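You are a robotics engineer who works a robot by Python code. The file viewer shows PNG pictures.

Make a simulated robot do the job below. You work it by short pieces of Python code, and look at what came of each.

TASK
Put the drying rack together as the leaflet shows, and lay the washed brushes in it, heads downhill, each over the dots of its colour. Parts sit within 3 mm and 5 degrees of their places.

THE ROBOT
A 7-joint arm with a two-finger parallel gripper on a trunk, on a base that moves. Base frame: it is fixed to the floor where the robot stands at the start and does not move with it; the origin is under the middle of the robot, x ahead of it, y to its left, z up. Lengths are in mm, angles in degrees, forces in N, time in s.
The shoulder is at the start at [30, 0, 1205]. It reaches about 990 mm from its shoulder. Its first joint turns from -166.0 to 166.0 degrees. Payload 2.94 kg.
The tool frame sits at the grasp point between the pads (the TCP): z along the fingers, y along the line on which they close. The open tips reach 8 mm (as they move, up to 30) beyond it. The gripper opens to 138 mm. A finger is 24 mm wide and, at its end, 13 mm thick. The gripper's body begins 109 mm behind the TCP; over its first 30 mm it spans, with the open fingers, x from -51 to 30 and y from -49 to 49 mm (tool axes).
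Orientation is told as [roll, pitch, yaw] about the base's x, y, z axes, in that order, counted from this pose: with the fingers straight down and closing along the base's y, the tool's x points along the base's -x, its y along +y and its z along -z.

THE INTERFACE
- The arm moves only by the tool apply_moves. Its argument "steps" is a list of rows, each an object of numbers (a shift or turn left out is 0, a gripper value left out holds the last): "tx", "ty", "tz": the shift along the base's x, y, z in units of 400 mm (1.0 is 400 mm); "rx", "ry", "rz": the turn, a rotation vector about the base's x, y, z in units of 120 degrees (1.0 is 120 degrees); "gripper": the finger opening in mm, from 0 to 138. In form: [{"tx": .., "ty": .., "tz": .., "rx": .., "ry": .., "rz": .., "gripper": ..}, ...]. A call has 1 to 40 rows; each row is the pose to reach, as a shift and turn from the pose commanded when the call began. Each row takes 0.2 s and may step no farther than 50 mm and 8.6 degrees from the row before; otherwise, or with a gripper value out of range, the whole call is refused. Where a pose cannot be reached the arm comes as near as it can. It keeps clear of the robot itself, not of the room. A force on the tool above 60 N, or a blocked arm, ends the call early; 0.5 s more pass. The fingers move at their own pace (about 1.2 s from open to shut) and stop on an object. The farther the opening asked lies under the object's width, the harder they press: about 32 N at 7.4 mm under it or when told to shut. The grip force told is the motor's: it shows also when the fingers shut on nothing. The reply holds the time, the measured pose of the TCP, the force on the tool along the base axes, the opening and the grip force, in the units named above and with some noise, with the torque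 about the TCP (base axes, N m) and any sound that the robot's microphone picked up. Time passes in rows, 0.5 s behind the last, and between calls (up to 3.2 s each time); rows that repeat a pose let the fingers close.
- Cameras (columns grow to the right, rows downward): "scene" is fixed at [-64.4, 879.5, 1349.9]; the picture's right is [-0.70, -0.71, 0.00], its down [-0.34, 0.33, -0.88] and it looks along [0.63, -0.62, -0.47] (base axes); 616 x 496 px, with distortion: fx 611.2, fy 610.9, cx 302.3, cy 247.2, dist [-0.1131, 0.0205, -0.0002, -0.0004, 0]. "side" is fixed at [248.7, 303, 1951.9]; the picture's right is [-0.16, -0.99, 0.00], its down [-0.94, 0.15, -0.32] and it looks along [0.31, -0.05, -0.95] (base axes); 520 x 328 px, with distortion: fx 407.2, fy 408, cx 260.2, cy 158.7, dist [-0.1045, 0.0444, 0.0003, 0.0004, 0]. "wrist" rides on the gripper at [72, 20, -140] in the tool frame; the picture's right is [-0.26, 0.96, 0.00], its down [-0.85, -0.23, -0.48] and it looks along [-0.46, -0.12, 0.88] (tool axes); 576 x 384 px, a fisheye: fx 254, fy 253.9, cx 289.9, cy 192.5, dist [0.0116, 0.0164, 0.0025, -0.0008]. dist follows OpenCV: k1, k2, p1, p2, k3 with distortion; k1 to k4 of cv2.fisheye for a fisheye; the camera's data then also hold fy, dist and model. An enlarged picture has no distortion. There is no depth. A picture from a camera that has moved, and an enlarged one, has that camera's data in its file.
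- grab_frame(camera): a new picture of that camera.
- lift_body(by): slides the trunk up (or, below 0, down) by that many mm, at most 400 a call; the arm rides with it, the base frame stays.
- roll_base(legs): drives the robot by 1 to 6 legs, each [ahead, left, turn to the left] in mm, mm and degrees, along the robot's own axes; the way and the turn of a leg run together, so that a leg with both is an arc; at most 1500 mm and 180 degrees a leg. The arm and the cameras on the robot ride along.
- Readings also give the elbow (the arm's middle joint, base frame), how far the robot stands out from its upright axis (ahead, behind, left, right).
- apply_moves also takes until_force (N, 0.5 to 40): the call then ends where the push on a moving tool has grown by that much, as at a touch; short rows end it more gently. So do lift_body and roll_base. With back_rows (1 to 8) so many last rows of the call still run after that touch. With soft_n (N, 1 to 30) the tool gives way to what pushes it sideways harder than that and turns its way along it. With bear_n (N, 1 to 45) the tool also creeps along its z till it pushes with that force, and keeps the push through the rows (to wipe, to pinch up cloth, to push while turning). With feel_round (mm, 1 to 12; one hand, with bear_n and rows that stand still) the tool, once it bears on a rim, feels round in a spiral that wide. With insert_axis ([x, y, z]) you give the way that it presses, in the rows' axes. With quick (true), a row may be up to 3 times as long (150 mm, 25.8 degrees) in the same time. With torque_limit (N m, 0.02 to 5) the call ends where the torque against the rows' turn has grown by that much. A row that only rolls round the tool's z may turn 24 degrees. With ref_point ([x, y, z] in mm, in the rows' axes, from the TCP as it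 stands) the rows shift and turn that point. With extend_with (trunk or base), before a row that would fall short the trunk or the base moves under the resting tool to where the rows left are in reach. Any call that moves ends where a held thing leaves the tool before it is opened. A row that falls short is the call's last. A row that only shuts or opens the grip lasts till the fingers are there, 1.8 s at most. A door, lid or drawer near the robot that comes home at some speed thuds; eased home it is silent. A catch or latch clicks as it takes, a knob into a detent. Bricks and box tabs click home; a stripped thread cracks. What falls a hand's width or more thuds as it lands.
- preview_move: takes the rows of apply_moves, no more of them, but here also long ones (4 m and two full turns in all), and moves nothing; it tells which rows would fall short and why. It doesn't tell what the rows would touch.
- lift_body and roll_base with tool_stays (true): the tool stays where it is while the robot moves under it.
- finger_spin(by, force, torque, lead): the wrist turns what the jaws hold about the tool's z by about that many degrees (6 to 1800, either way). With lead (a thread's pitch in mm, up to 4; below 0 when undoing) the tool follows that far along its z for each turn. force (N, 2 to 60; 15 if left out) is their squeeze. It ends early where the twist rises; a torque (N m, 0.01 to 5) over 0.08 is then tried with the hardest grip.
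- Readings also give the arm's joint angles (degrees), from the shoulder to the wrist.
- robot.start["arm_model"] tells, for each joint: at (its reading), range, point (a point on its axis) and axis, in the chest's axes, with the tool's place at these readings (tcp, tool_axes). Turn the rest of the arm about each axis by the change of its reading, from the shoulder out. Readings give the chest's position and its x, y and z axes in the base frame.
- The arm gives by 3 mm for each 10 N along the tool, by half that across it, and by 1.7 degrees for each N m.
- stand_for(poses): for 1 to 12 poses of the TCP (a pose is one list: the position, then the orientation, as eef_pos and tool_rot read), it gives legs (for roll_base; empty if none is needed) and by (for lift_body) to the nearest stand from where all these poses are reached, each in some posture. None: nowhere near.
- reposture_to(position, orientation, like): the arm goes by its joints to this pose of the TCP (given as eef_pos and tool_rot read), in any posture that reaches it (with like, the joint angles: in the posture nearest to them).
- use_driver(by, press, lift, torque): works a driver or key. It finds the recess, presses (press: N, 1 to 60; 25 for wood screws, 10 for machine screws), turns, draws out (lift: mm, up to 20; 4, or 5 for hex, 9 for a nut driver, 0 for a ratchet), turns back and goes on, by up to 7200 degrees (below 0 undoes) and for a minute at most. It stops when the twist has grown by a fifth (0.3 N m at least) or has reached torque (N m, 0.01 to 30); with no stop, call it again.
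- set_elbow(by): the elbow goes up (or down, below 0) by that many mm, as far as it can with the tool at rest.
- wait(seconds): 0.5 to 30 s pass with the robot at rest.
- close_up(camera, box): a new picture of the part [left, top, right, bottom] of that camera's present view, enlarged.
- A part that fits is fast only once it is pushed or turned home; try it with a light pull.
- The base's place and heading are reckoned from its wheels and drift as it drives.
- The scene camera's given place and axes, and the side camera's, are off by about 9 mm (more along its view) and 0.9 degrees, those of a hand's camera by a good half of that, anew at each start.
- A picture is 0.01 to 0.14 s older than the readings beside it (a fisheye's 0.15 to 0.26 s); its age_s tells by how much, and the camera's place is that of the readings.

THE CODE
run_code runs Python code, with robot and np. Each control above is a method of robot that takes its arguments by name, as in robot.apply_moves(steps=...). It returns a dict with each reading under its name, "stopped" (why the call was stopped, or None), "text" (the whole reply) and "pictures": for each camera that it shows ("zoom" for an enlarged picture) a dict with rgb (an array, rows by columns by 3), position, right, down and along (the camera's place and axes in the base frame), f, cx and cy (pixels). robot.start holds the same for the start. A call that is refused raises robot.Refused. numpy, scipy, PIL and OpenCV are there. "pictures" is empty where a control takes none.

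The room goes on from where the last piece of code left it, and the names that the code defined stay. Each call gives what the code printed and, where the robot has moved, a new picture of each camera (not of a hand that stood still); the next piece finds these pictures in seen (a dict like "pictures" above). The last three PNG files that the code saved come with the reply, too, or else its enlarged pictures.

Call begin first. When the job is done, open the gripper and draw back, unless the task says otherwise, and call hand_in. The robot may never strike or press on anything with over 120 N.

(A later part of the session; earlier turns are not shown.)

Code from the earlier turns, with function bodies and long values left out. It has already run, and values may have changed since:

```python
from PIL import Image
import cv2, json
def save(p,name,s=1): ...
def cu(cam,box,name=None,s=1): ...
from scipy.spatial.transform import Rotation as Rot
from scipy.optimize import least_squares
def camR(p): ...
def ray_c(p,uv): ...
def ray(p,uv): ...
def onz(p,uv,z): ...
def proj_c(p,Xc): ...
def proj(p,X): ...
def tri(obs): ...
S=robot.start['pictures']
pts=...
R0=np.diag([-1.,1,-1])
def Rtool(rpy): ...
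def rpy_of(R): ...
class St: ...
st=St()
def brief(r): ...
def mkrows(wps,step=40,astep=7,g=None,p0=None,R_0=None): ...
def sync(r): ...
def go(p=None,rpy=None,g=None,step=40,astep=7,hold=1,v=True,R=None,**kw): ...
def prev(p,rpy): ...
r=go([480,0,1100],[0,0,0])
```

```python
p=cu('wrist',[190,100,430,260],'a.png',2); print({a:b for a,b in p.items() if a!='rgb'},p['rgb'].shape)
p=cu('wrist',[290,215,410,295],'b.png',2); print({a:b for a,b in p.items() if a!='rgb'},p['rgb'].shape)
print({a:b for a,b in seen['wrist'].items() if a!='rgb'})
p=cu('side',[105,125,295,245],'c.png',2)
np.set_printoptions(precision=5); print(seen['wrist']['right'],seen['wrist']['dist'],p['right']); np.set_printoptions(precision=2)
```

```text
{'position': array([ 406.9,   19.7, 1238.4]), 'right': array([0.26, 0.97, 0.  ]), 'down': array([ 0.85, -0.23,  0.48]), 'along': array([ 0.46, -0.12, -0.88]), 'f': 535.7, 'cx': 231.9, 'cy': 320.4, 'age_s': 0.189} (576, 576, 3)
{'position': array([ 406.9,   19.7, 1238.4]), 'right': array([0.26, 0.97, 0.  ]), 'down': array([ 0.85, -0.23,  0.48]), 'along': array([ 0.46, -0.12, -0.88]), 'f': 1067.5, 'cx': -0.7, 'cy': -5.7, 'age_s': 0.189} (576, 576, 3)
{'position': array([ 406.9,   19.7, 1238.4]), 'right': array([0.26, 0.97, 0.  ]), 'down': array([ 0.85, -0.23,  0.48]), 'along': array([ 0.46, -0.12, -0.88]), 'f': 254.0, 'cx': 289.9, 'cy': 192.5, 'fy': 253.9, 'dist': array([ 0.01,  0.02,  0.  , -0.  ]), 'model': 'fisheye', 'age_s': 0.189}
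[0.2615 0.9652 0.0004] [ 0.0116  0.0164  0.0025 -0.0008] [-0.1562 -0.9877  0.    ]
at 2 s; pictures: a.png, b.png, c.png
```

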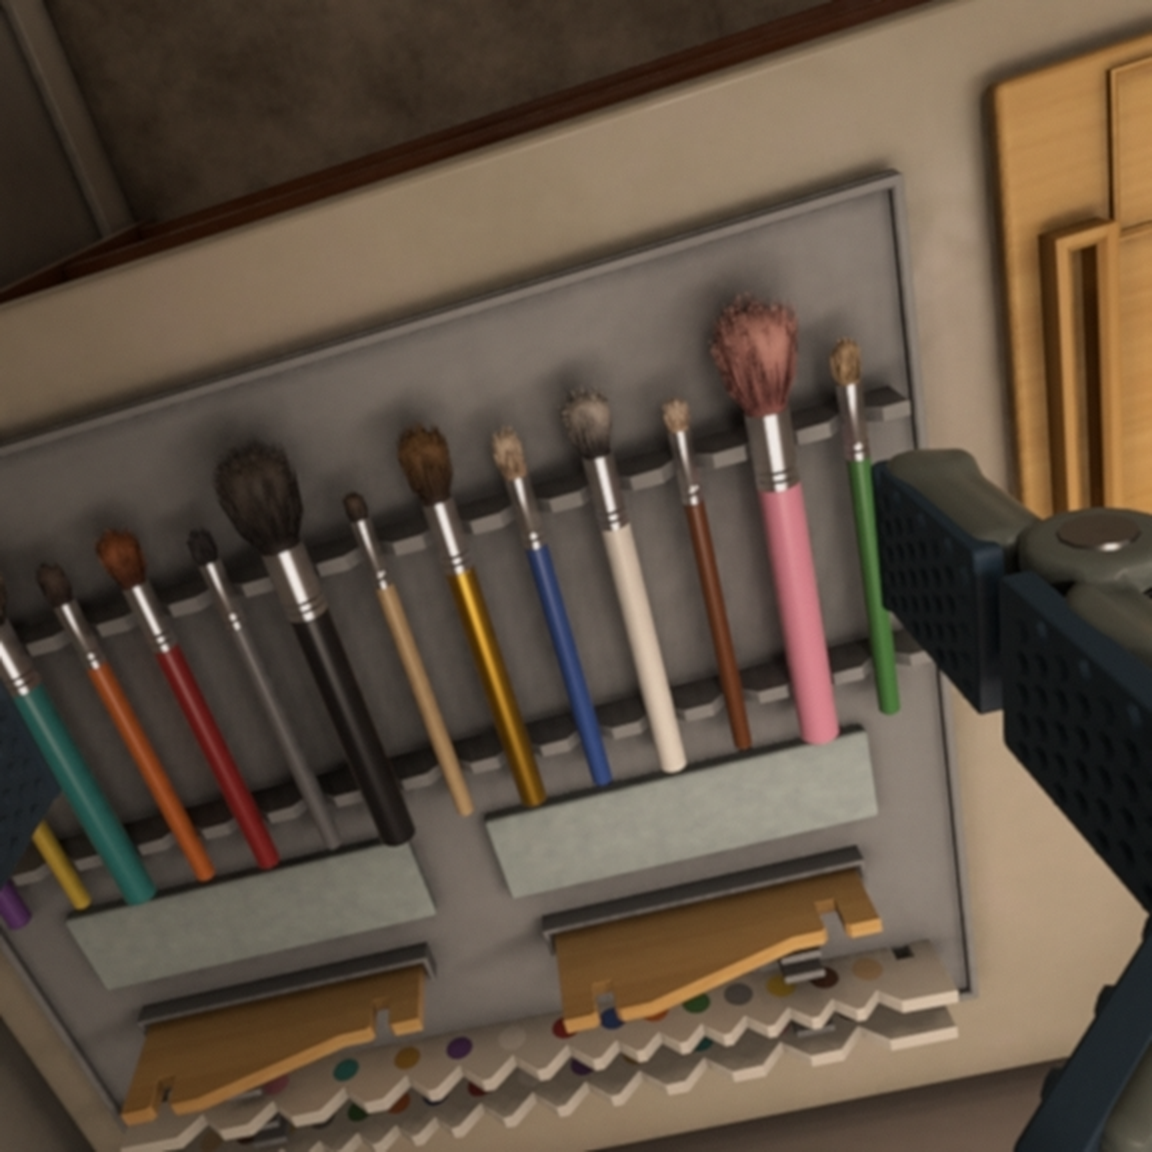

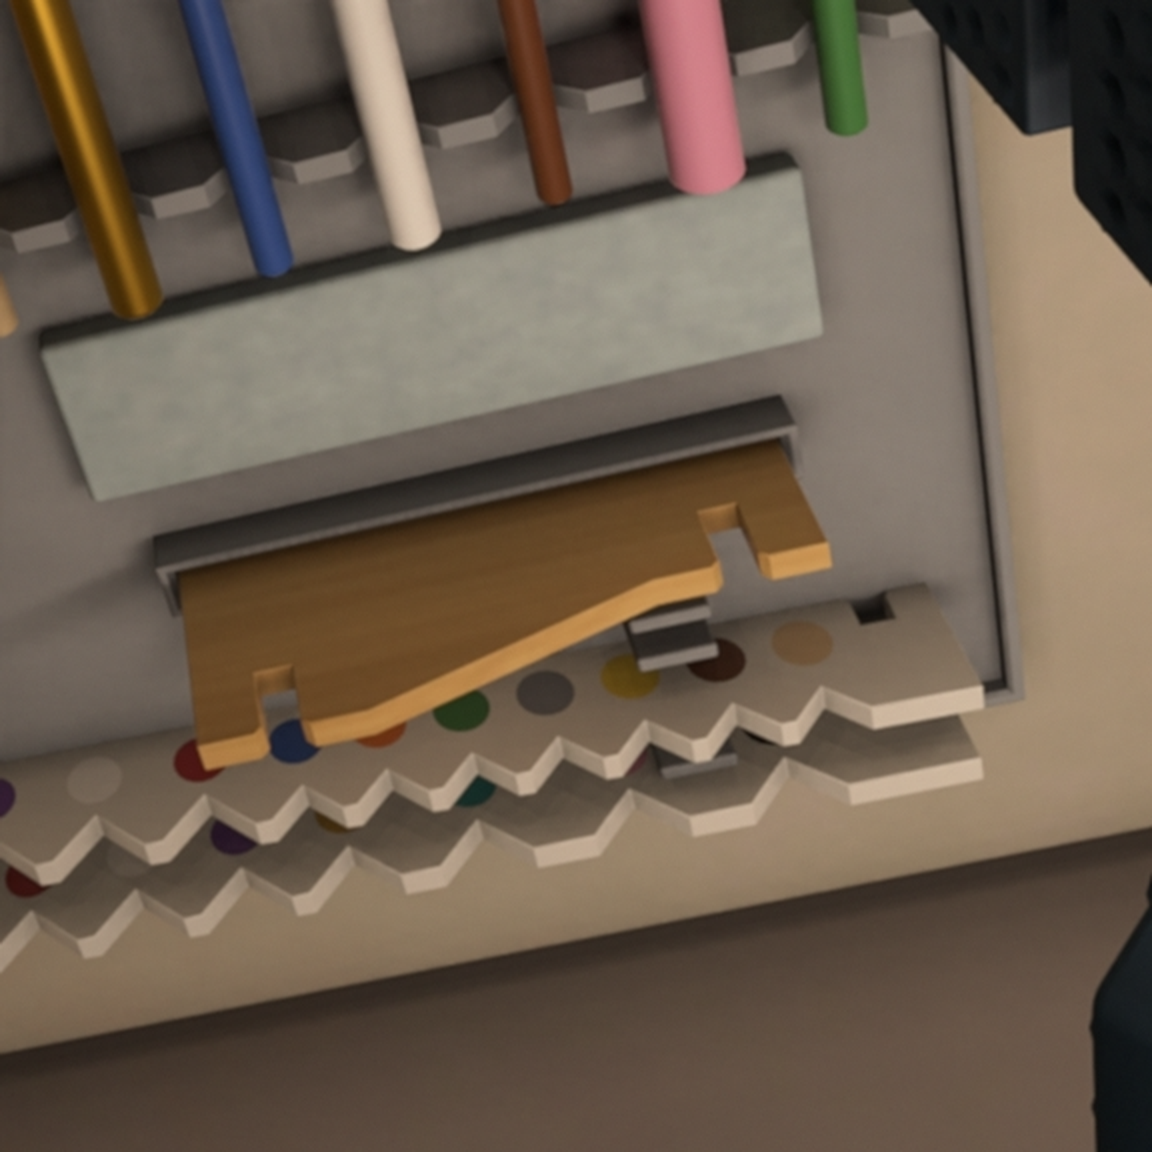

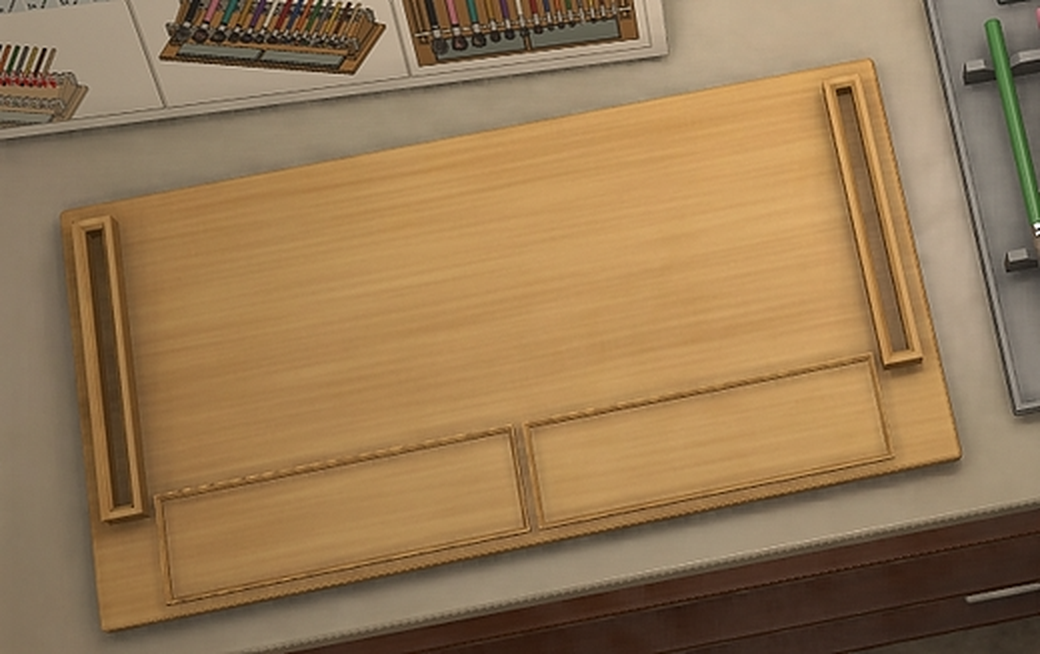

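```python
import pickle
def wshot(X=None,half=100,box=None,name=None,s=2):
    """close-up of the wrist camera centred on world point X"""
    if box is None:
        r=st.last
        R=Rtool(r['tool_rot']); t=np.array(r['eef_pos'])
        c=dict(W0); c['position']=t+R@CT; M=(R@CA.T).T; c['right'],c['down'],c['along']=M
        u,v=proj(c,X)[0]
        u=np.clip(u,half,576-half); v=np.clip(v,half,384-half)
        box=[u-half,v-half,u+half,v+half]
    r=robot.close_up(camera='wrist',box=[float(b) for b in box]); p=dict(r['pictures']['zoom'])
    p['eef']=np.array(r.get('eef_pos',st.last['eef_pos'])); p['rot']=np.array(r.get('tool_rot',st.last['tool_rot'])); p['q']=st.last['joint angles']
    if name: save(p,name,s)
    return p
W0={k:v for k,v in S['wrist'].items() if k!='rgb'}
Rs=Rtool(robot.start['tool_rot']); CT=Rs.T@(S['wrist']['position']-np.array(robot.start['eef_pos'])); CA=camR(S['wrist'])@Rs
print(CT,CA)
r=robot.close_up(camera='wrist',box=[200,100,400,300]); print(r.keys())
views=[]
poses=[([480,0,1100],[0,0,0]),([540,60,1030],[0,0,0]),([560,-80,1030],[0,0,0]),([600,0,1040],[0,0,45]),([600,0,1040],[0,0,90]),([600,-20,1060],[0,-15,0]),([600,0,1040],[0,0,-45]),([600,0,1040],[0,0,-90]),([520,100,1060],[-15,0,-20]),([520,-60,1060],[15,0,20])]
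for P,o in poses:
    go(P,o,hold=2)
    views.append(wshot([620,0,860],110))
Image.fromarray(np.vstack([np.hstack([cv2.resize(v['rgb'],(300,300)) for v in views[:5]]),np.hstack([cv2.resize(v['rgb'],(300,300)) for v in views[5:]])])).save('a.png')
```

```text
[  70.77   19.18 -139.33] [[-0.26  0.96 -0.  ]
 [-0.85 -0.23 -0.47]
 [-0.46 -0.12  0.88]]
dict_keys(['stopped', 'text', '2.56 times; it has an f, cx and cy of its own', 'pictures'])
t=3.0 pos=[479.1, 0.7, 1099.4] rot=[-0.1, 0.0, 0.1] F=[0.6, -0.5, 0.4] T=[-0.01, 0.02, -0.02] w=138.2 gf=0.0 q=[-9.9, 17.6, -11.7, 106.6, 4.2, 56.2, -3.6] | mean force: [0.1, 0.02, -0.3] | joints allow a turn about the tool's z of: [220.0, -180.0]
t=4.2 pos=[539.9, 59.5, 1031.8] rot=[-0.1, 0.1, 0.1] F=[-0.5, 0.2, -0.5] T=[0.01, -0.04, -0.02] w=138.2 gf=0.1 q=[-13.4, 32.0, -9.1, 96.6, 6.0, 52.0, 2.0] | mean force: [0.74, 0.48, -0.29] | joints allow a turn about the tool's z of: [210.0, -220.0]
t=5.5 pos=[560.0, -83.3, 1032.9] rot=[0.0, 0.0, 0.1] F=[0.9, -0.8, 0.8] T=[-0.02, -0.01, -0.01] w=138.2 gf=0.1 q=[1.9, 35.1, -9.9, 91.0, 7.1, 54.6, -14.1] | mean force: [0.13, -0.69, 0.13] | joints allow a turn about the tool's z of: [220.0, -200.0]
t=7.5 pos=[600.0, 2.4, 1041.7] rot=[0.0, -0.1, 45.0] F=[0.0, 0.7, 0.0] T=[-0.02, -0.01, -0.01] w=138.2 gf=0.0 q=[-0.5, 38.8, -0.5, 82.3, 0.4, 58.9, -45.1] | mean force: [0.23, 0.28, -0.41] | joints allow a turn about the tool's z of: [250.0, -160.0]
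t=9.3 pos=[600.8, 0.1, 1039.9] rot=[0.0, 0.1, 89.9] F=[0.5, -0.3, 0.2] T=[0.05, 0.0, -0.01] w=138.2 gf=0.0 q=[6.5, 39.4, 9.9, 82.0, -7.3, 59.3, -85.1] | mean force: [-0.17, 0.29, -0.05] | joints allow a turn about the tool's z of: [290.0, -110.0]
t=12.5 pos=[601.0, -20.0, 1059.5] rot=[0.4, -15.0, -0.2] F=[-0.8, 0.1, 0.8] T=[-0.01, 0.01, 0.0] w=138.2 gf=0.0 q=[-4.8, 28.4, -9.4, 98.8, 8.9, 38.4, -9.1] | mean force: [0.06, 0.11, -0.03] | joints allow a turn about the tool's z of: [220.0, -210.0]
t=14.4 pos=[600.0, 0.2, 1040.4] rot=[-0.2, -0.1, -44.9] F=[0.1, 0.1, 0.1] T=[0.0, -0.05, -0.01] w=138.2 gf=0.1 q=[-13.1, 40.3, -19.9, 82.1, 14.6, 60.1, 35.2] | mean force: [0.22, -0.1, -0.35] | joints allow a turn about the tool's z of: [160.0, -250.0]
t=16.3 pos=[598.1, -1.4, 1041.3] rot=[0.0, -0.1, -90.2] F=[0.1, 0.2, -0.1] T=[0.02, -0.04, -0.03] w=138.2 gf=0.1 q=[-19.7, 42.3, -30.7, 82.2, 23.0, 61.8, 74.7] | mean force: [0.08, 0.12, -0.27] | joints allow a turn about the tool's z of: [120.0, -300.0]
t=19.0 pos=[518.4, 99.8, 1060.1] rot=[-15.1, 0.1, -19.8] F=[-0.8, -0.6, -0.3] T=[0.0, 0.02, 0.0] w=138.2 gf=0.0 q=[-31.8, 34.9, -19.8, 89.4, -1.2, 65.9, 35.1] | mean force: [-0.03, 0.16, 0.33] | joints allow a turn about the tool's z of: [180.0, -250.0]
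t=21.2 pos=[521.6, -59.7, 1061.2] rot=[15.0, -0.1, 20.1] F=[-0.2, 0.9, 0.2] T=[0.01, 0.0, -0.01] w=138.2 gf=0.1 q=[10.3, 32.4, -4.9, 91.4, 16.6, 65.9, -42.8] | mean force: [-0.09, -0.13, 0.0] | joints allow a turn about the tool's z of: [240.0, -190.0]
at 21 s; pictures: scene, wrist, side, a.png
```

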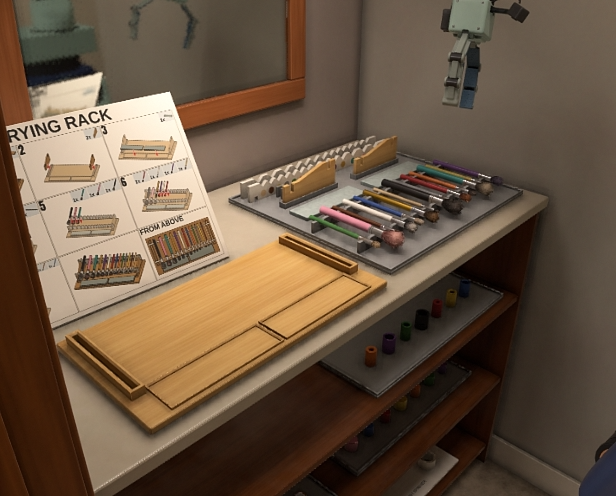

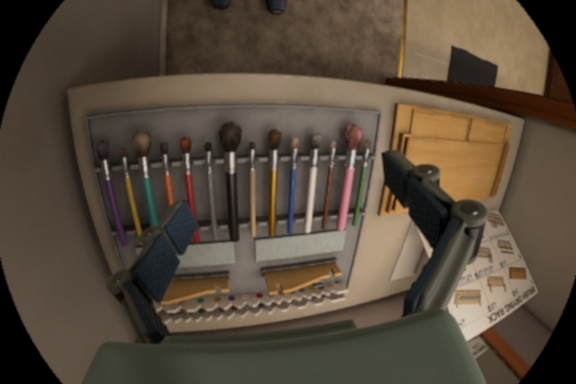

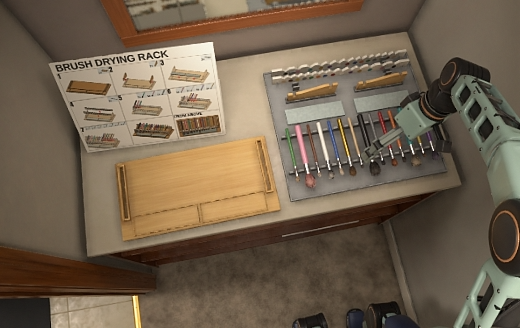

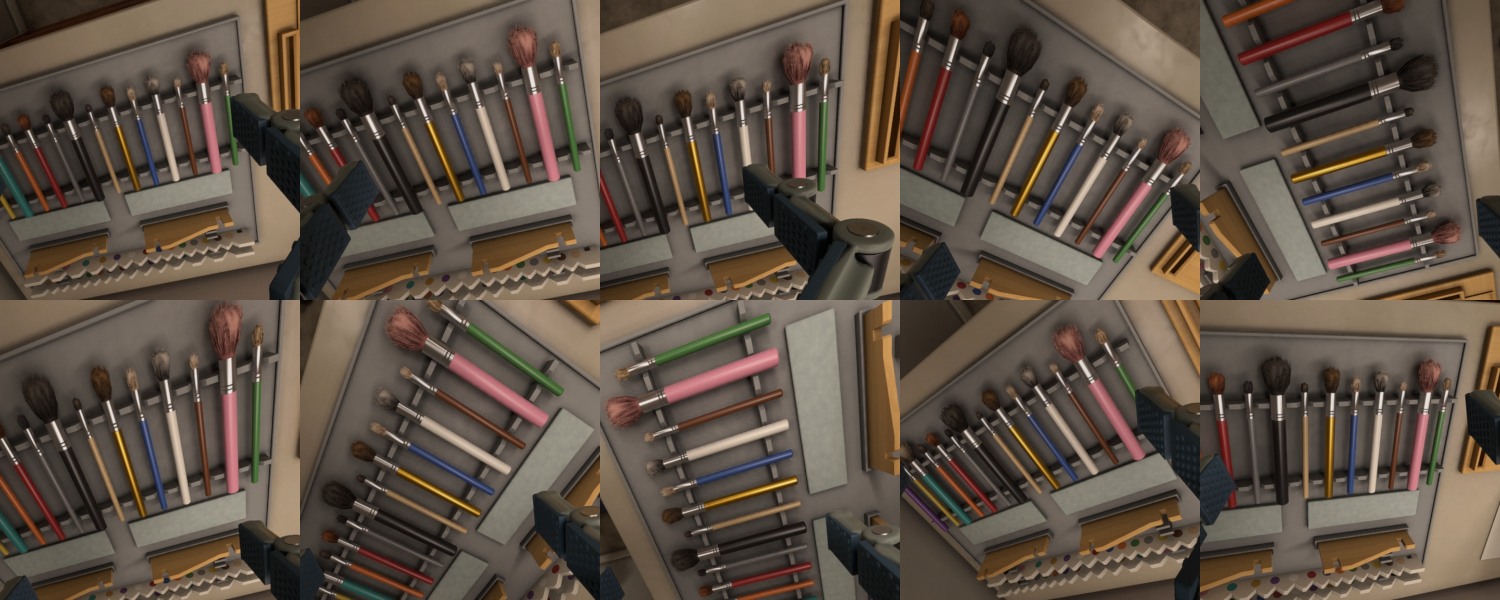

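```python
def ortho(p,xr,yr,z,res=0.5):
    # image: up=+x, right=-y
    xs=np.arange(xr[1],xr[0],-res); ys=np.arange(yr[1],yr[0],-res)
    Y,X=np.meshgrid(ys,xs); P=np.c_[X.ravel(),Y.ravel(),np.full(X.size,z)]
    Pc=(P-np.array(p['position']))@camR(p).T
    uv=proj_c(p,Pc); uv[Pc[:,2]<=0]=-10
    uv=uv.astype(np.float32).reshape(X.shape+(2,))
    im=cv2.remap(p['rgb'],uv[...,0],uv[...,1],cv2.INTER_CUBIC)
    h,w=p['rgb'].shape[:2]
    m=(uv[...,0]>3)&(uv[...,0]<w-4)&(uv[...,1]>3)&(uv[...,1]<h-4)
    return im,m,uv
sift=cv2.SIFT_create(contrastThreshold=0.012)
def feats(p,xr,yr,z,res=0.5):
    im,m,uv=ortho(p,xr,yr,z,res)
    g=cv2.cvtColor(im,cv2.COLOR_RGB2GRAY)
    k,d=sift.detectAndCompute(g,cv2.erode(m.astype(np.uint8),np.ones((15,15),np.uint8)))
    pt=np.array([a.pt for a in k],np.float32)
    u=cv2.remap(uv,pt[:,0:1].copy(),pt[:,1:2].copy(),cv2.INTER_LINEAR).reshape(-1,2)
    return dict(pt=pt*res,uv=u,d=d,size=np.array([a.size for a in k])*res)
F=[feats(v,(440,880),(-250,260),870) for v in views]
print([len(f['pt']) for f in F])
def match(F,views,maxd=30):
    M=[]
    for i in range(len(F)):
        for j in range(i+1,len(F)):
            D=np.linalg.norm(F[i]['d'][:,None]-F[j]['d'][None],axis=2)
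            far=np.linalg.norm(F[i]['pt'][:,None]-F[j]['pt'][None],axis=2)>maxd
            D[far]=1e4
            o=np.argsort(D,1); a=np.arange(len(D))
            ok=(D[a,o[:,0]]<0.7*D[a,o[:,1]])&(D[a,o[:,0]]<220)&(np.argmin(D,0)[o[:,0]]==a)&(F[i]['size']<8)
            for k in a[ok]: M.append((i,j,*F[i]['uv'][k],*F[j]['uv'][o[k,0]]))
    return np.array(M)
M=match(F,views); print(len(M))
def corr(p,x):
    q=dict(p); R=camR(p); Rn=Rot.from_rotvec(np.radians(x[:3])).as_matrix()@R
    q['position']=np.array(p['position'])+R.T@x[3:6]; q['right'],q['down'],q['along']=Rn
    return q
def epi(vs,M):
    out=np.zeros(len(M))
    I=M[:,0].astype(int);J=M[:,1].astype(int)
    d1=np.zeros((len(M),3));d2=d1.copy();o1=d1.copy();o2=d1.copy()
    for k,v in enumerate(vs):
        a=I==k
        if a.any(): d1[a]=ray(v,M[a,2:4]); o1[a]=v['position']
        a=J==k
        if a.any(): d2[a]=ray(v,M[a,4:6]); o2[a]=v['position']
    n=np.cross(d1,d2); nn=np.linalg.norm(n,axis=1)
    e=np.sum((o2-o1)*n,1)/nn
    t=np.sum(np.cross(o2-o1,d2)*n,1)/nn**2
    return e,o1+d1*t[:,None]
e,X=epi(views,M); print(np.percentile(abs(e),[25,50,75,90]))
def f(x): return np.r_[epi([corr(v,x) for v in views],M)[0],x[:3]/0.6*0.5,x[3:]/5*0.5]
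s=least_squares(f,np.zeros(6),loss='cauchy',f_scale=0.7); print(s.x, np.percentile(abs(s.fun[:-6]),[25,50,75,90]))
HE=s.x
# with per-view pose noise
def f2(x):
    vs=[corr(corr(v,x[:6]),x[6+6*i:12+6*i]) for i,v in enumerate(views)]
    pr=x[6:].reshape(-1,6)/np.array([.08,.08,.08,.4,.4,.4])
    e=epi(vs,M)[0]/0.3
    e=np.sign(e)*np.sqrt(np.log1p(e**2))
    return np.r_[e,x[:3]/0.6,x[3:6]/5,pr.ravel()]
s2=least_squares(f2,np.r_[HE,np.zeros(6*len(views))]); print(s2.x[:6]); print(s2.x[6:].reshape(-1,6))
cov=np.linalg.inv(s2.jac.T@s2.jac); print('sd',np.sqrt(np.diag(cov))[:6])
vs=[corr(corr(v,s2.x[:6]),s2.x[6+6*i:12+6*i]) for i,v in enumerate(views)]
e,X=epi(vs,M); print(np.percentile(abs(e),[25,50,75,90]))
```

```text
[1369, 1296, 1172, 1209, 1147, 1140, 1133, 1064, 1400, 1383]
4820
[0.99 2.39 5.39 9.94]
[ 0.27 -0.2   0.05  4.4  -5.31 -5.34] [0.35 0.74 1.42 3.26]
[ 0.04 -0.23  0.42  4.87 -3.23 -4.37]
[[-0.    0.02 -0.04  0.68  0.15  0.84]
 [-0.32  0.14  0.06 -0.02  1.21  0.9 ]
 [ 0.04 -0.09 -0.03  0.07  0.06 -1.1 ]
 [ 0.06 -0.02  0.09  0.06 -0.38  0.15]
 [-0.04 -0.02 -0.09  0.7   0.38 -1.76]
 [ 0.15 -0.03 -0.05  0.41 -0.96 -0.06]
 [-0.08  0.09  0.11  0.13 -0.48  0.2 ]
 [-0.01 -0.04  0.1  -0.26 -0.1  -0.92]
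 [ 0.1  -0.    0.05 -1.14 -0.04  0.61]
 [ 0.11 -0.06 -0.19 -0.61  0.15  1.12]]
sd [0.04 0.06 0.09 0.31 0.55 0.97]
[0.12 0.31 0.75 3.1 ]
at 21 s; pictures: none, as the robot has not moved
```

```python
good=abs(e)<0.8
Mg=M[good]; print(len(Mg))
def corrK(p,k):
    q=dict(p); q['f']=p['f']*(1+k[0]/100); return q
def f3(x):
    vs=[corr(corr(corrK(v,x[-1:]),x[:6]),x[6+6*i:12+6*i]) for i,v in enumerate(views)]
    pr=x[6:-1].reshape(-1,6)/np.array([.08,.08,.08,.4,.4,.4])
    e=epi(vs,Mg)[0]/0.3
    e=np.sign(e)*np.sqrt(np.log1p(e**2))
    return np.r_[e,x[:3]/0.6,x[3:6]/5,pr.ravel(),x[-1]/1]
s3=least_squares(f3,np.r_[s2.x,0]); print(s3.x[:6],s3.x[-1]); print(s3.x[6:-1].reshape(-1,6))
HE=s2.x[:6].copy()
Xg=X[good]; h,b=np.histogram(Xg[:,2],np.arange(830,930,2)); print([(int(a),int(c)) for a,c in zip(b,h) if c>0])
def gridimg(p,xr,yr,z,res=0.5,step=20,name=None,lines=True):
    im,m,uv=ortho(p,xr,yr,z,res); im=im.copy()
    ov=im.copy()
    for x in np.arange(np.ceil(xr[0]/step)*step,xr[1],step):
        v=int(round((xr[1]-x)/res)); cv2.line(ov,(0,v),(im.shape[1] if lines else 12,v),(0,255,255),1)
    for y in np.arange(np.ceil(yr[0]/step)*step,yr[1],step):
        u=int(round((yr[1]-y)/res)); cv2.line(ov,(u,0),(u,im.shape[0] if lines else 12),(0,255,255),1)
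    im=cv2.addWeighted(im,0.75,ov,0.25,0)
    for x in np.arange(np.ceil(xr[0]/step)*step,xr[1],step):
        v=int(round((xr[1]-x)/res)); cv2.putText(im,str(int(x)),(2,v-2),0,0.38,(255,255,0),1,cv2.LINE_AA)
    for y in np.arange(np.ceil(yr[0]/step)*step,yr[1],step):
        u=int(round((yr[1]-y)/res)); cv2.putText(im,str(int(y)),(u+2,11),0,0.38,(255,255,0),1,cv2.LINE_AA)
    if name: save(im,name)
    return im
gridimg(vs[0],(420,900),(-300,260),858,0.5,name='a.png');
```

```text
3683
[ 0.05 -0.23  0.46  4.82 -3.19 -5.65] 0.18693735619392662
[[ 0.01  0.02 -0.04  0.59 -0.01  0.45]
 [-0.3   0.15  0.06  0.17  0.97  0.94]
 [ 0.06 -0.09 -0.02 -0.11  0.07 -0.95]
 [ 0.05 -0.01  0.09  0.08 -0.28  0.26]
 [-0.04 -0.01 -0.09  0.69  0.35 -1.57]
 [ 0.11 -0.04 -0.05  0.39 -0.55  0.15]
 [-0.06  0.06  0.08  0.11 -0.55  0.36]
 [-0.02 -0.04  0.08 -0.14 -0.05 -0.72]
 [ 0.09  0.02  0.07 -0.97 -0.04  0.1 ]
 [ 0.11 -0.06 -0.18 -0.8   0.08  0.93]]
[(830, 17), (832, 25), (834, 46), (836, 50), (838, 54), (840, 176), (842, 146), (844, 80), (846, 84), (848, 118), (850, 368), (852, 736), (854, 549), (856, 315), (858, 235), (860, 222), (862, 116), (864, 70), (866, 94), (868, 34), (870, 7), (872, 10), (874, 14), (876, 18), (878, 15), (880, 6), (882, 4), (884, 5), (886, 2), (888, 5), (894, 5), (896, 6), (900, 3), (902, 2), (904, 1), (906, 1), (918, 1), (922, 1), (924, 1)]
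at 21 s; pictures: a.png
```

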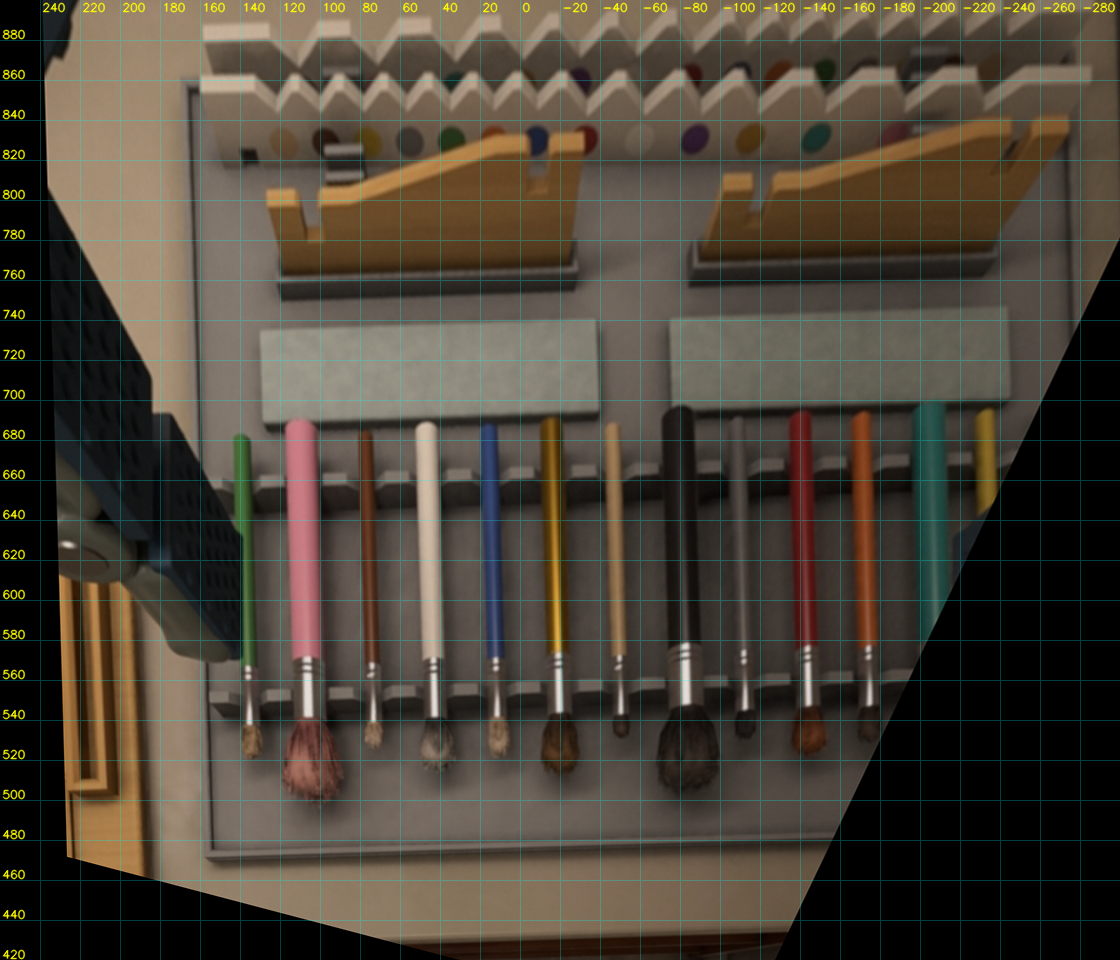

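```python
def sf(poses):
    r=robot.stand_for(poses=[list(map(float,p)) for p in poses]); print(r['text'])
sf([[860,-50,860,0,0,-90]])
sf([[860,-50,860,0,0,-90],[860,-50,960,0,0,-90],[780,-160,870,0,0,-90]])
sf([[780,-160,870,0,0,-90],[590,630,880,0,0,0]])
sf([[860,-50,860,0,0,-90],[780,-160,870,0,0,-90],[590,630,880,0,0,0]])
go([450,150,1100],[0,0,0],hold=2)
go([350,150,1100],[0,-10,0],hold=2)
cu('wrist',[150,0,430,200],'a.png',1.6);
cu('scene',[250,250,616,496],'b.png',1.6);
```

```text
legs: None
by: None
legs: None
by: None
legs: None
by: None
legs: None
by: None
t=22.9 pos=[450.8, 147.0, 1100.8] rot=[0.1, -0.1, 0.3] F=[-0.2, -1.0, -0.1] T=[0.03, 0.02, 0.01] w=138.2 gf=0.1 q=[-23.8, 16.5, -5.3, 107.6, 1.8, 55.9, 17.5] | mean force: [-0.02, 0.58, 0.27] | joints allow a turn about the tool's z of: [200.0, -200.0]
t=24.1 pos=[350.5, 148.7, 1101.6] rot=[0.1, -9.9, 0.1] F=[0.0, -0.3, 0.9] T=[0.0, -0.01, 0.01] w=138.2 gf=0.0 q=[-30.7, -2.2, -2.2, 131.8, -7.2, 41.9, 33.5] | mean force: [-0.3, -0.32, -0.33] | joints allow a turn about the tool's z of: [130.0, -200.0]
at 24 s; pictures: scene, wrist, side, a.png, b.png
```

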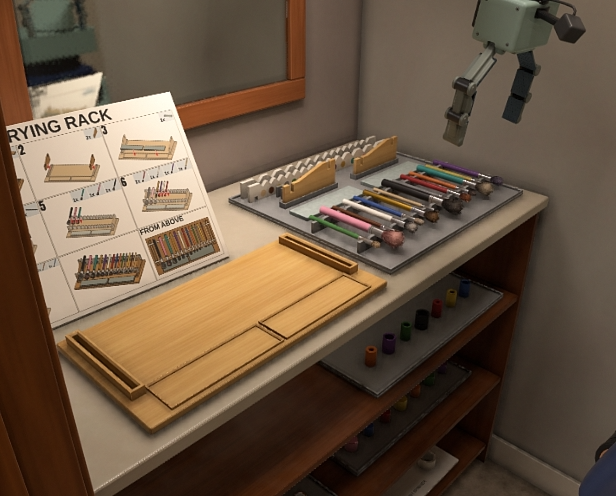

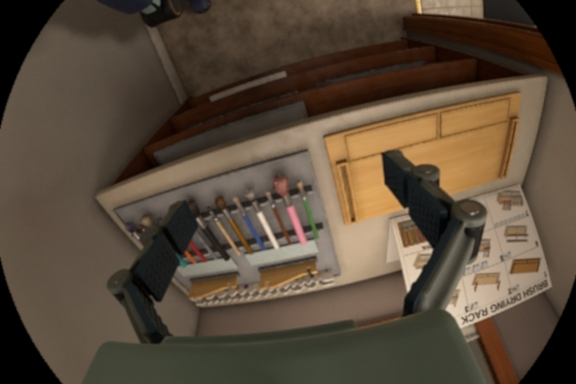

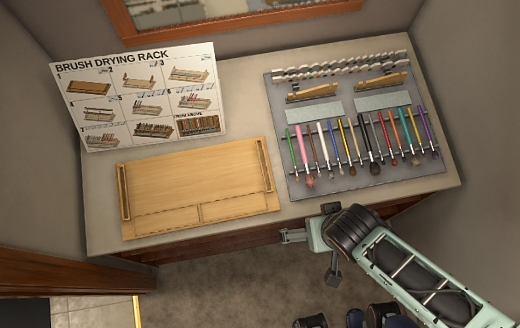

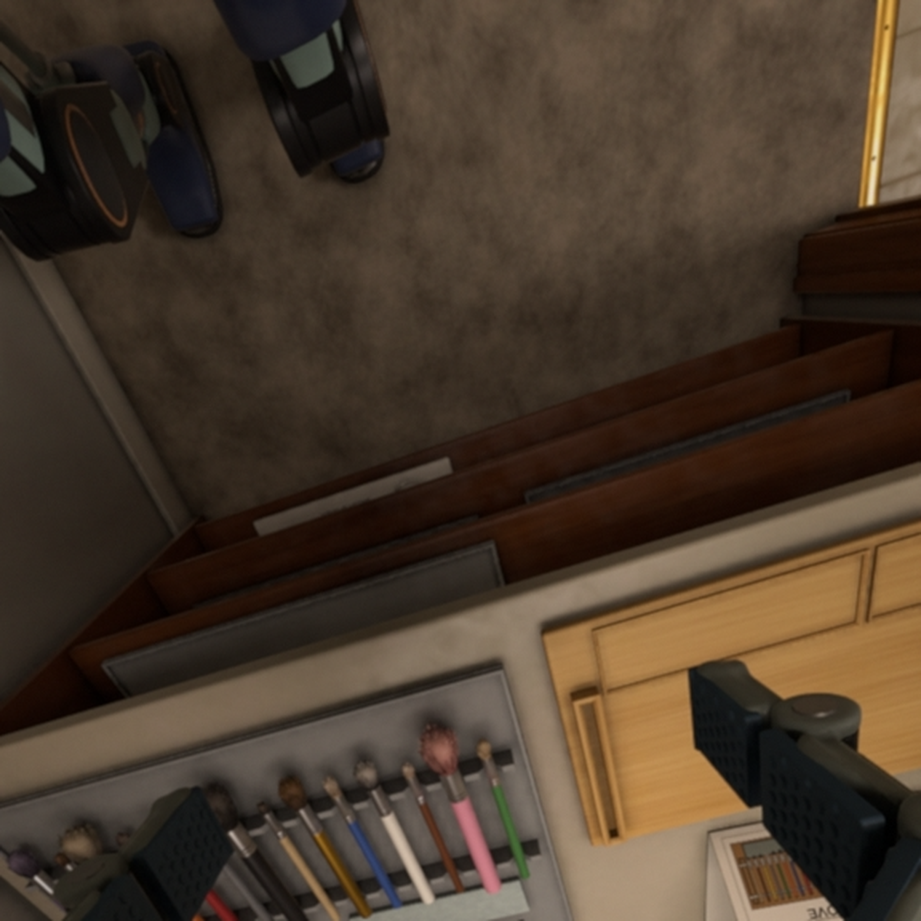

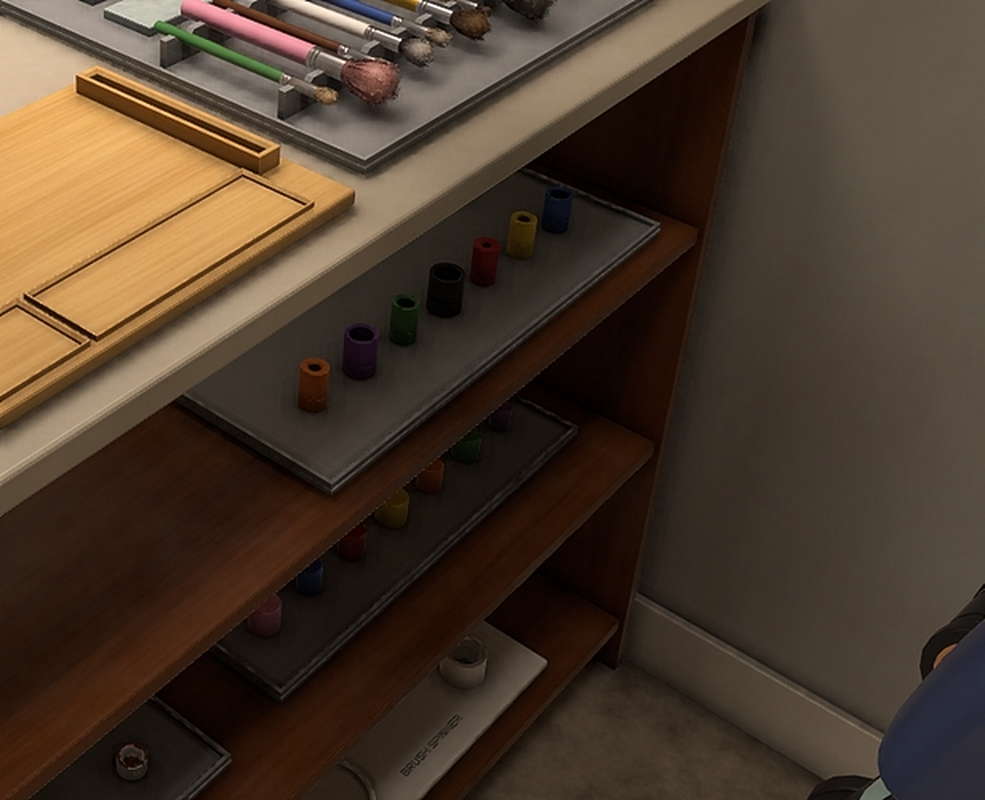

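```python
for x in (760,790,810,830,850):
    for yaw in (-90,90):
        r=robot.stand_for(poses=[[x,-50,865,0,0,yaw]]); print(x,yaw,r['text'].replace('\n',' '))
def W(X=None,half=100,box=None,name=None,s=2):
    p=wshot(X,half,box,name,s); return corr(p,HE)
go([660,60,1000],[0,0,0],hold=2)
A1=W([820,80,860],70)
go([660,-150,1000],[0,0,0],hold=2)
A2=W([820,80,860],70); A3=W([820,-180,860],70)
go([660,-30,1000],[0,0,0],hold=2)
A4=W([820,-180,860],70);A5=W([820,80,860],70)
save(A1,'a.png',2);save(A5,'b.png',2);save(A3,'c.png',2)
```

```text
760 -90 legs: [[150.0, 0.0, 0.0]] by: 0.0
760 90 legs: [[150.0, 0.0, 0.0]] by: 0.0
790 -90 legs: [[150.0, 0.0, 0.0]] by: 0.0
790 90 legs: [[150.0, 0.0, 0.0]] by: 0.0
810 -90 legs: [[150.0, 0.0, 0.0]] by: 0.0
810 90 legs: [[150.0, 0.0, 0.0]] by: 0.0
830 -90 legs: [[150.0, 0.0, 0.0]] by: 0.0
830 90 legs: [[150.0, 0.0, 0.0]] by: 0.0
850 -90 legs: [[150.0, 0.0, 0.0]] by: 0.0
850 90 legs: [[150.0, 0.0, 0.0]] by: 0.0
t=26.5 pos=[657.2, 59.7, 999.1] rot=[0.2, 0.1, 0.2] F=[-0.1, 0.0, 0.4] T=[-0.02, -0.01, 0.02] w=138.2 gf=0.1 q=[-9.0, 51.8, -6.9, 65.6, 6.3, 63.0, 1.6] | mean force: [0.79, -0.39, 0.06] | joints allow a turn about the tool's z of: [190.0, -200.0]
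t=28.3 pos=[662.8, -151.2, 1001.9] rot=[0.3, -0.1, 0.3] F=[0.0, 0.4, -0.4] T=[0.01, 0.0, 0.02] w=138.2 gf=0.1 q=[10.3, 55.5, -6.7, 58.3, 6.3, 66.6, -16.9] | mean force: [-0.06, -0.82, -0.21] | joints allow a turn about the tool's z of: [210.0, -170.0]
t=29.5 pos=[661.8, -30.4, 1000.3] rot=[-0.1, -0.1, 0.1] F=[0.5, -0.7, -1.0] T=[0.02, -0.05, -0.02] w=138.2 gf=0.1 q=[-0.8, 51.8, -6.5, 65.4, 5.6, 62.9, -5.9] | mean force: [0.33, 0.99, 0.58] | joints allow a turn about the tool's z of: [200.0, -190.0]
at 29 s; pictures: scene, wrist, side, a.png, b.png, c.png
```

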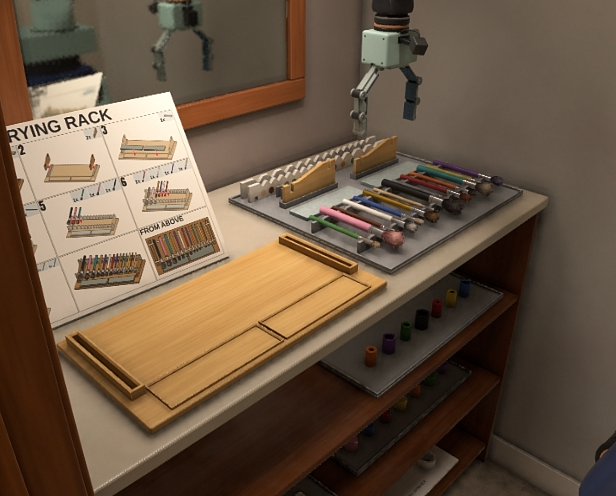

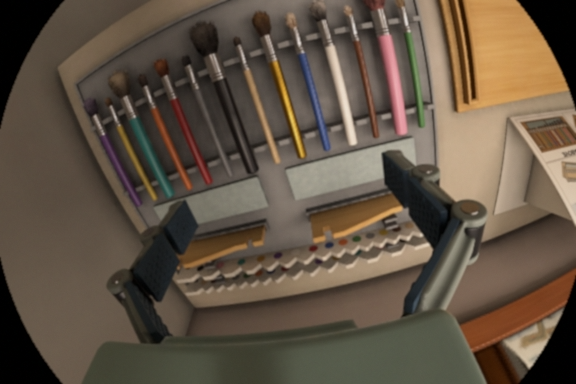

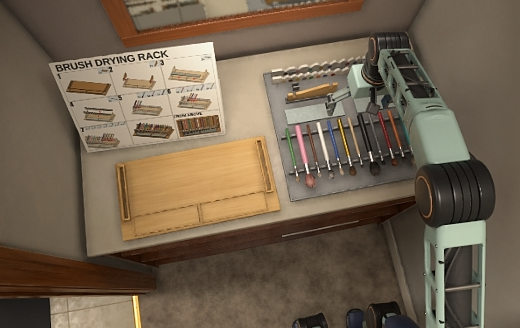

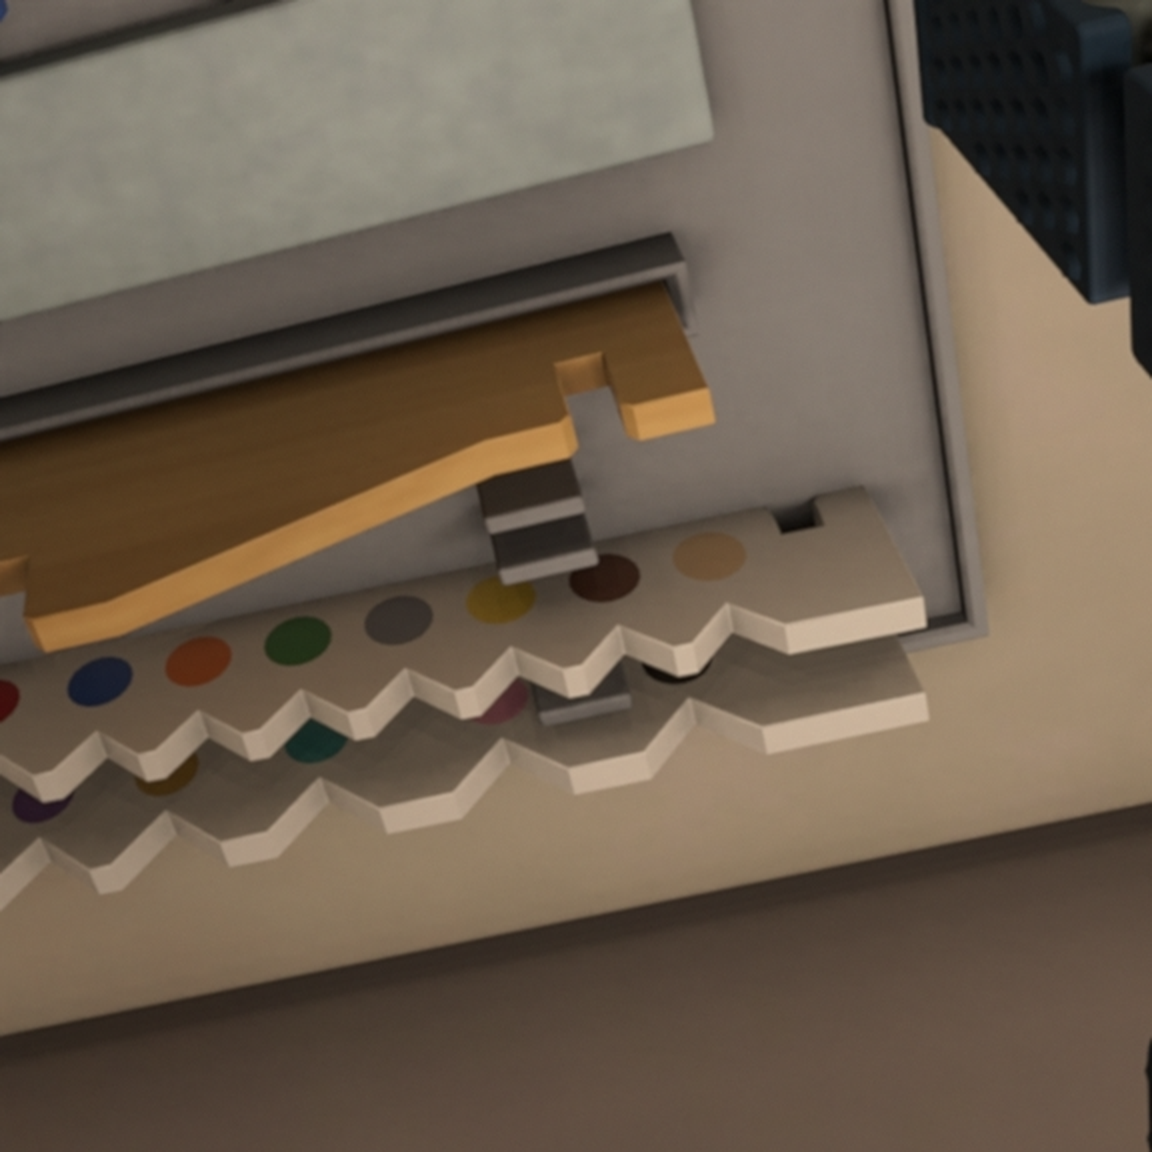

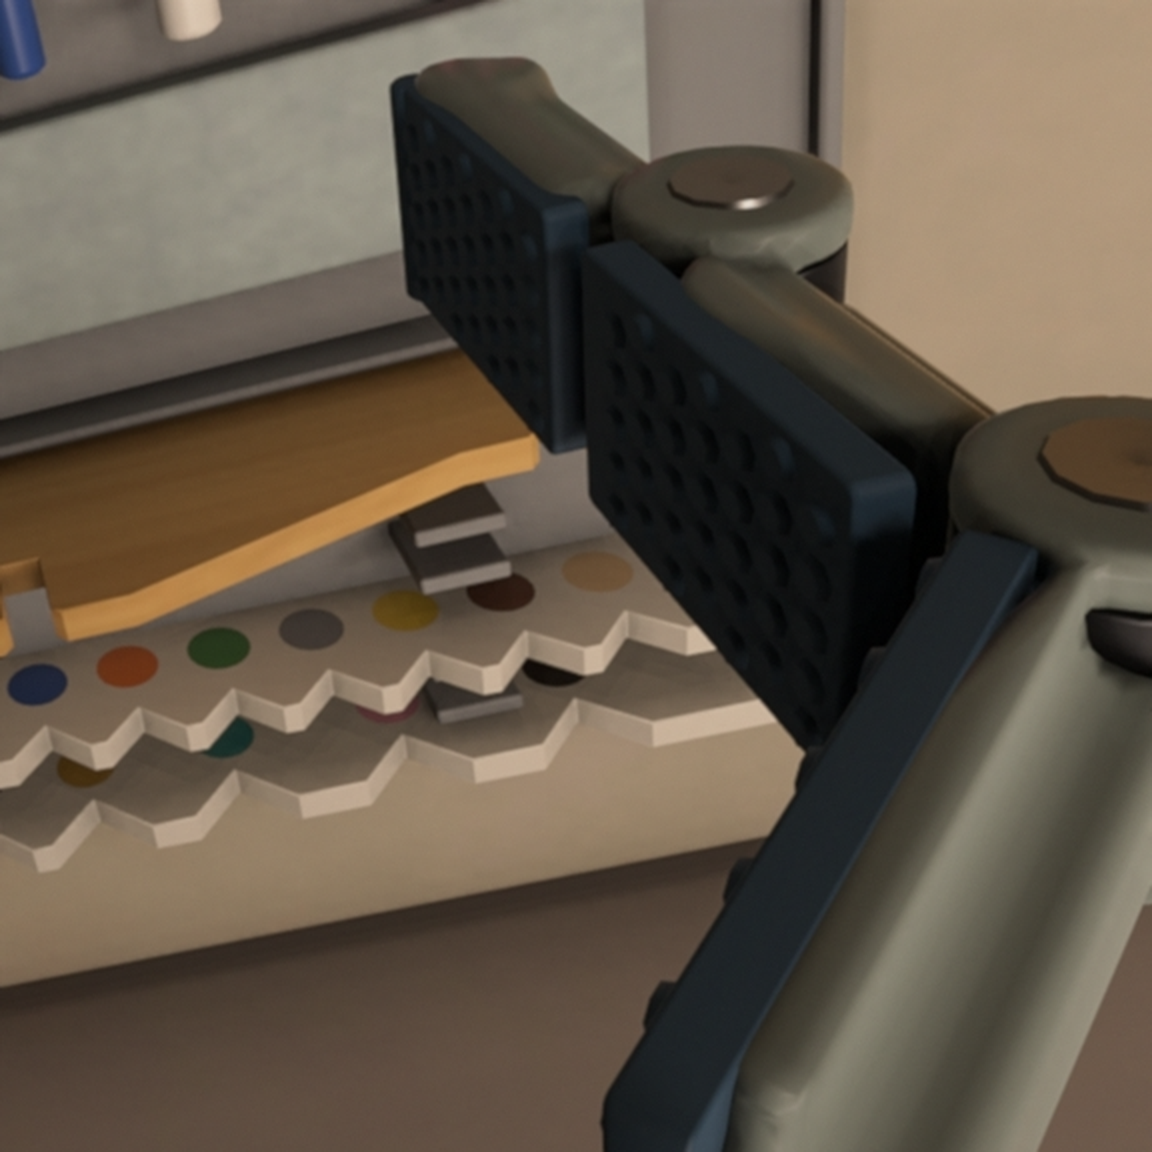

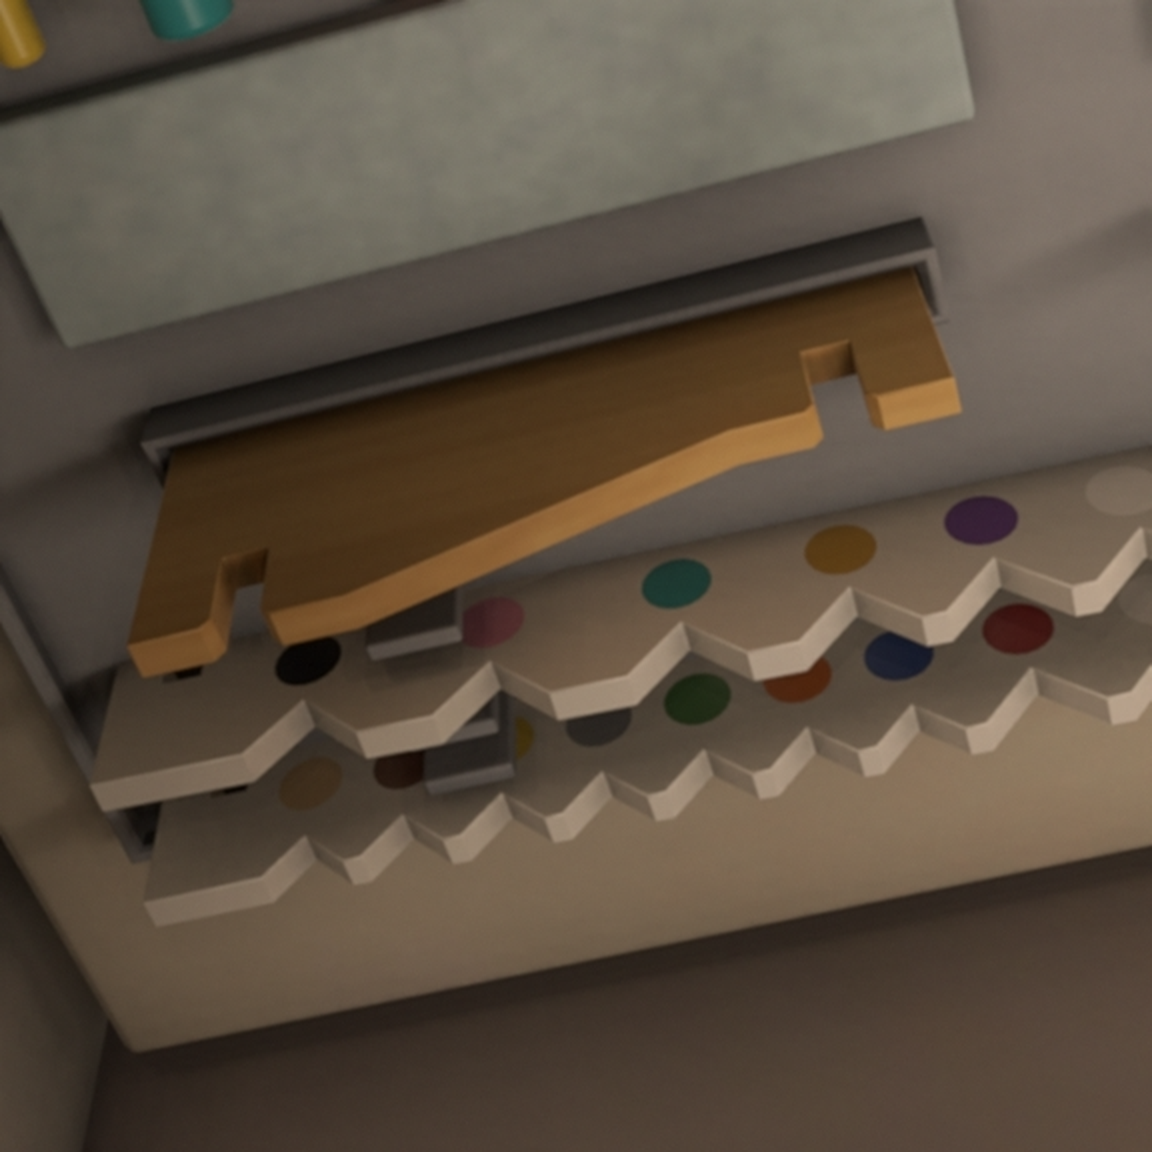

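```python
save(A2,'a.png',2);save(A4,'b.png',2)
def T(*obs,s=2):
    o=[(p,((np.array(uv)+0.5)/s-0.5)) for p,uv in obs]
    return tri(o)
```

```text
at 29 s; pictures: a.png, b.png
```

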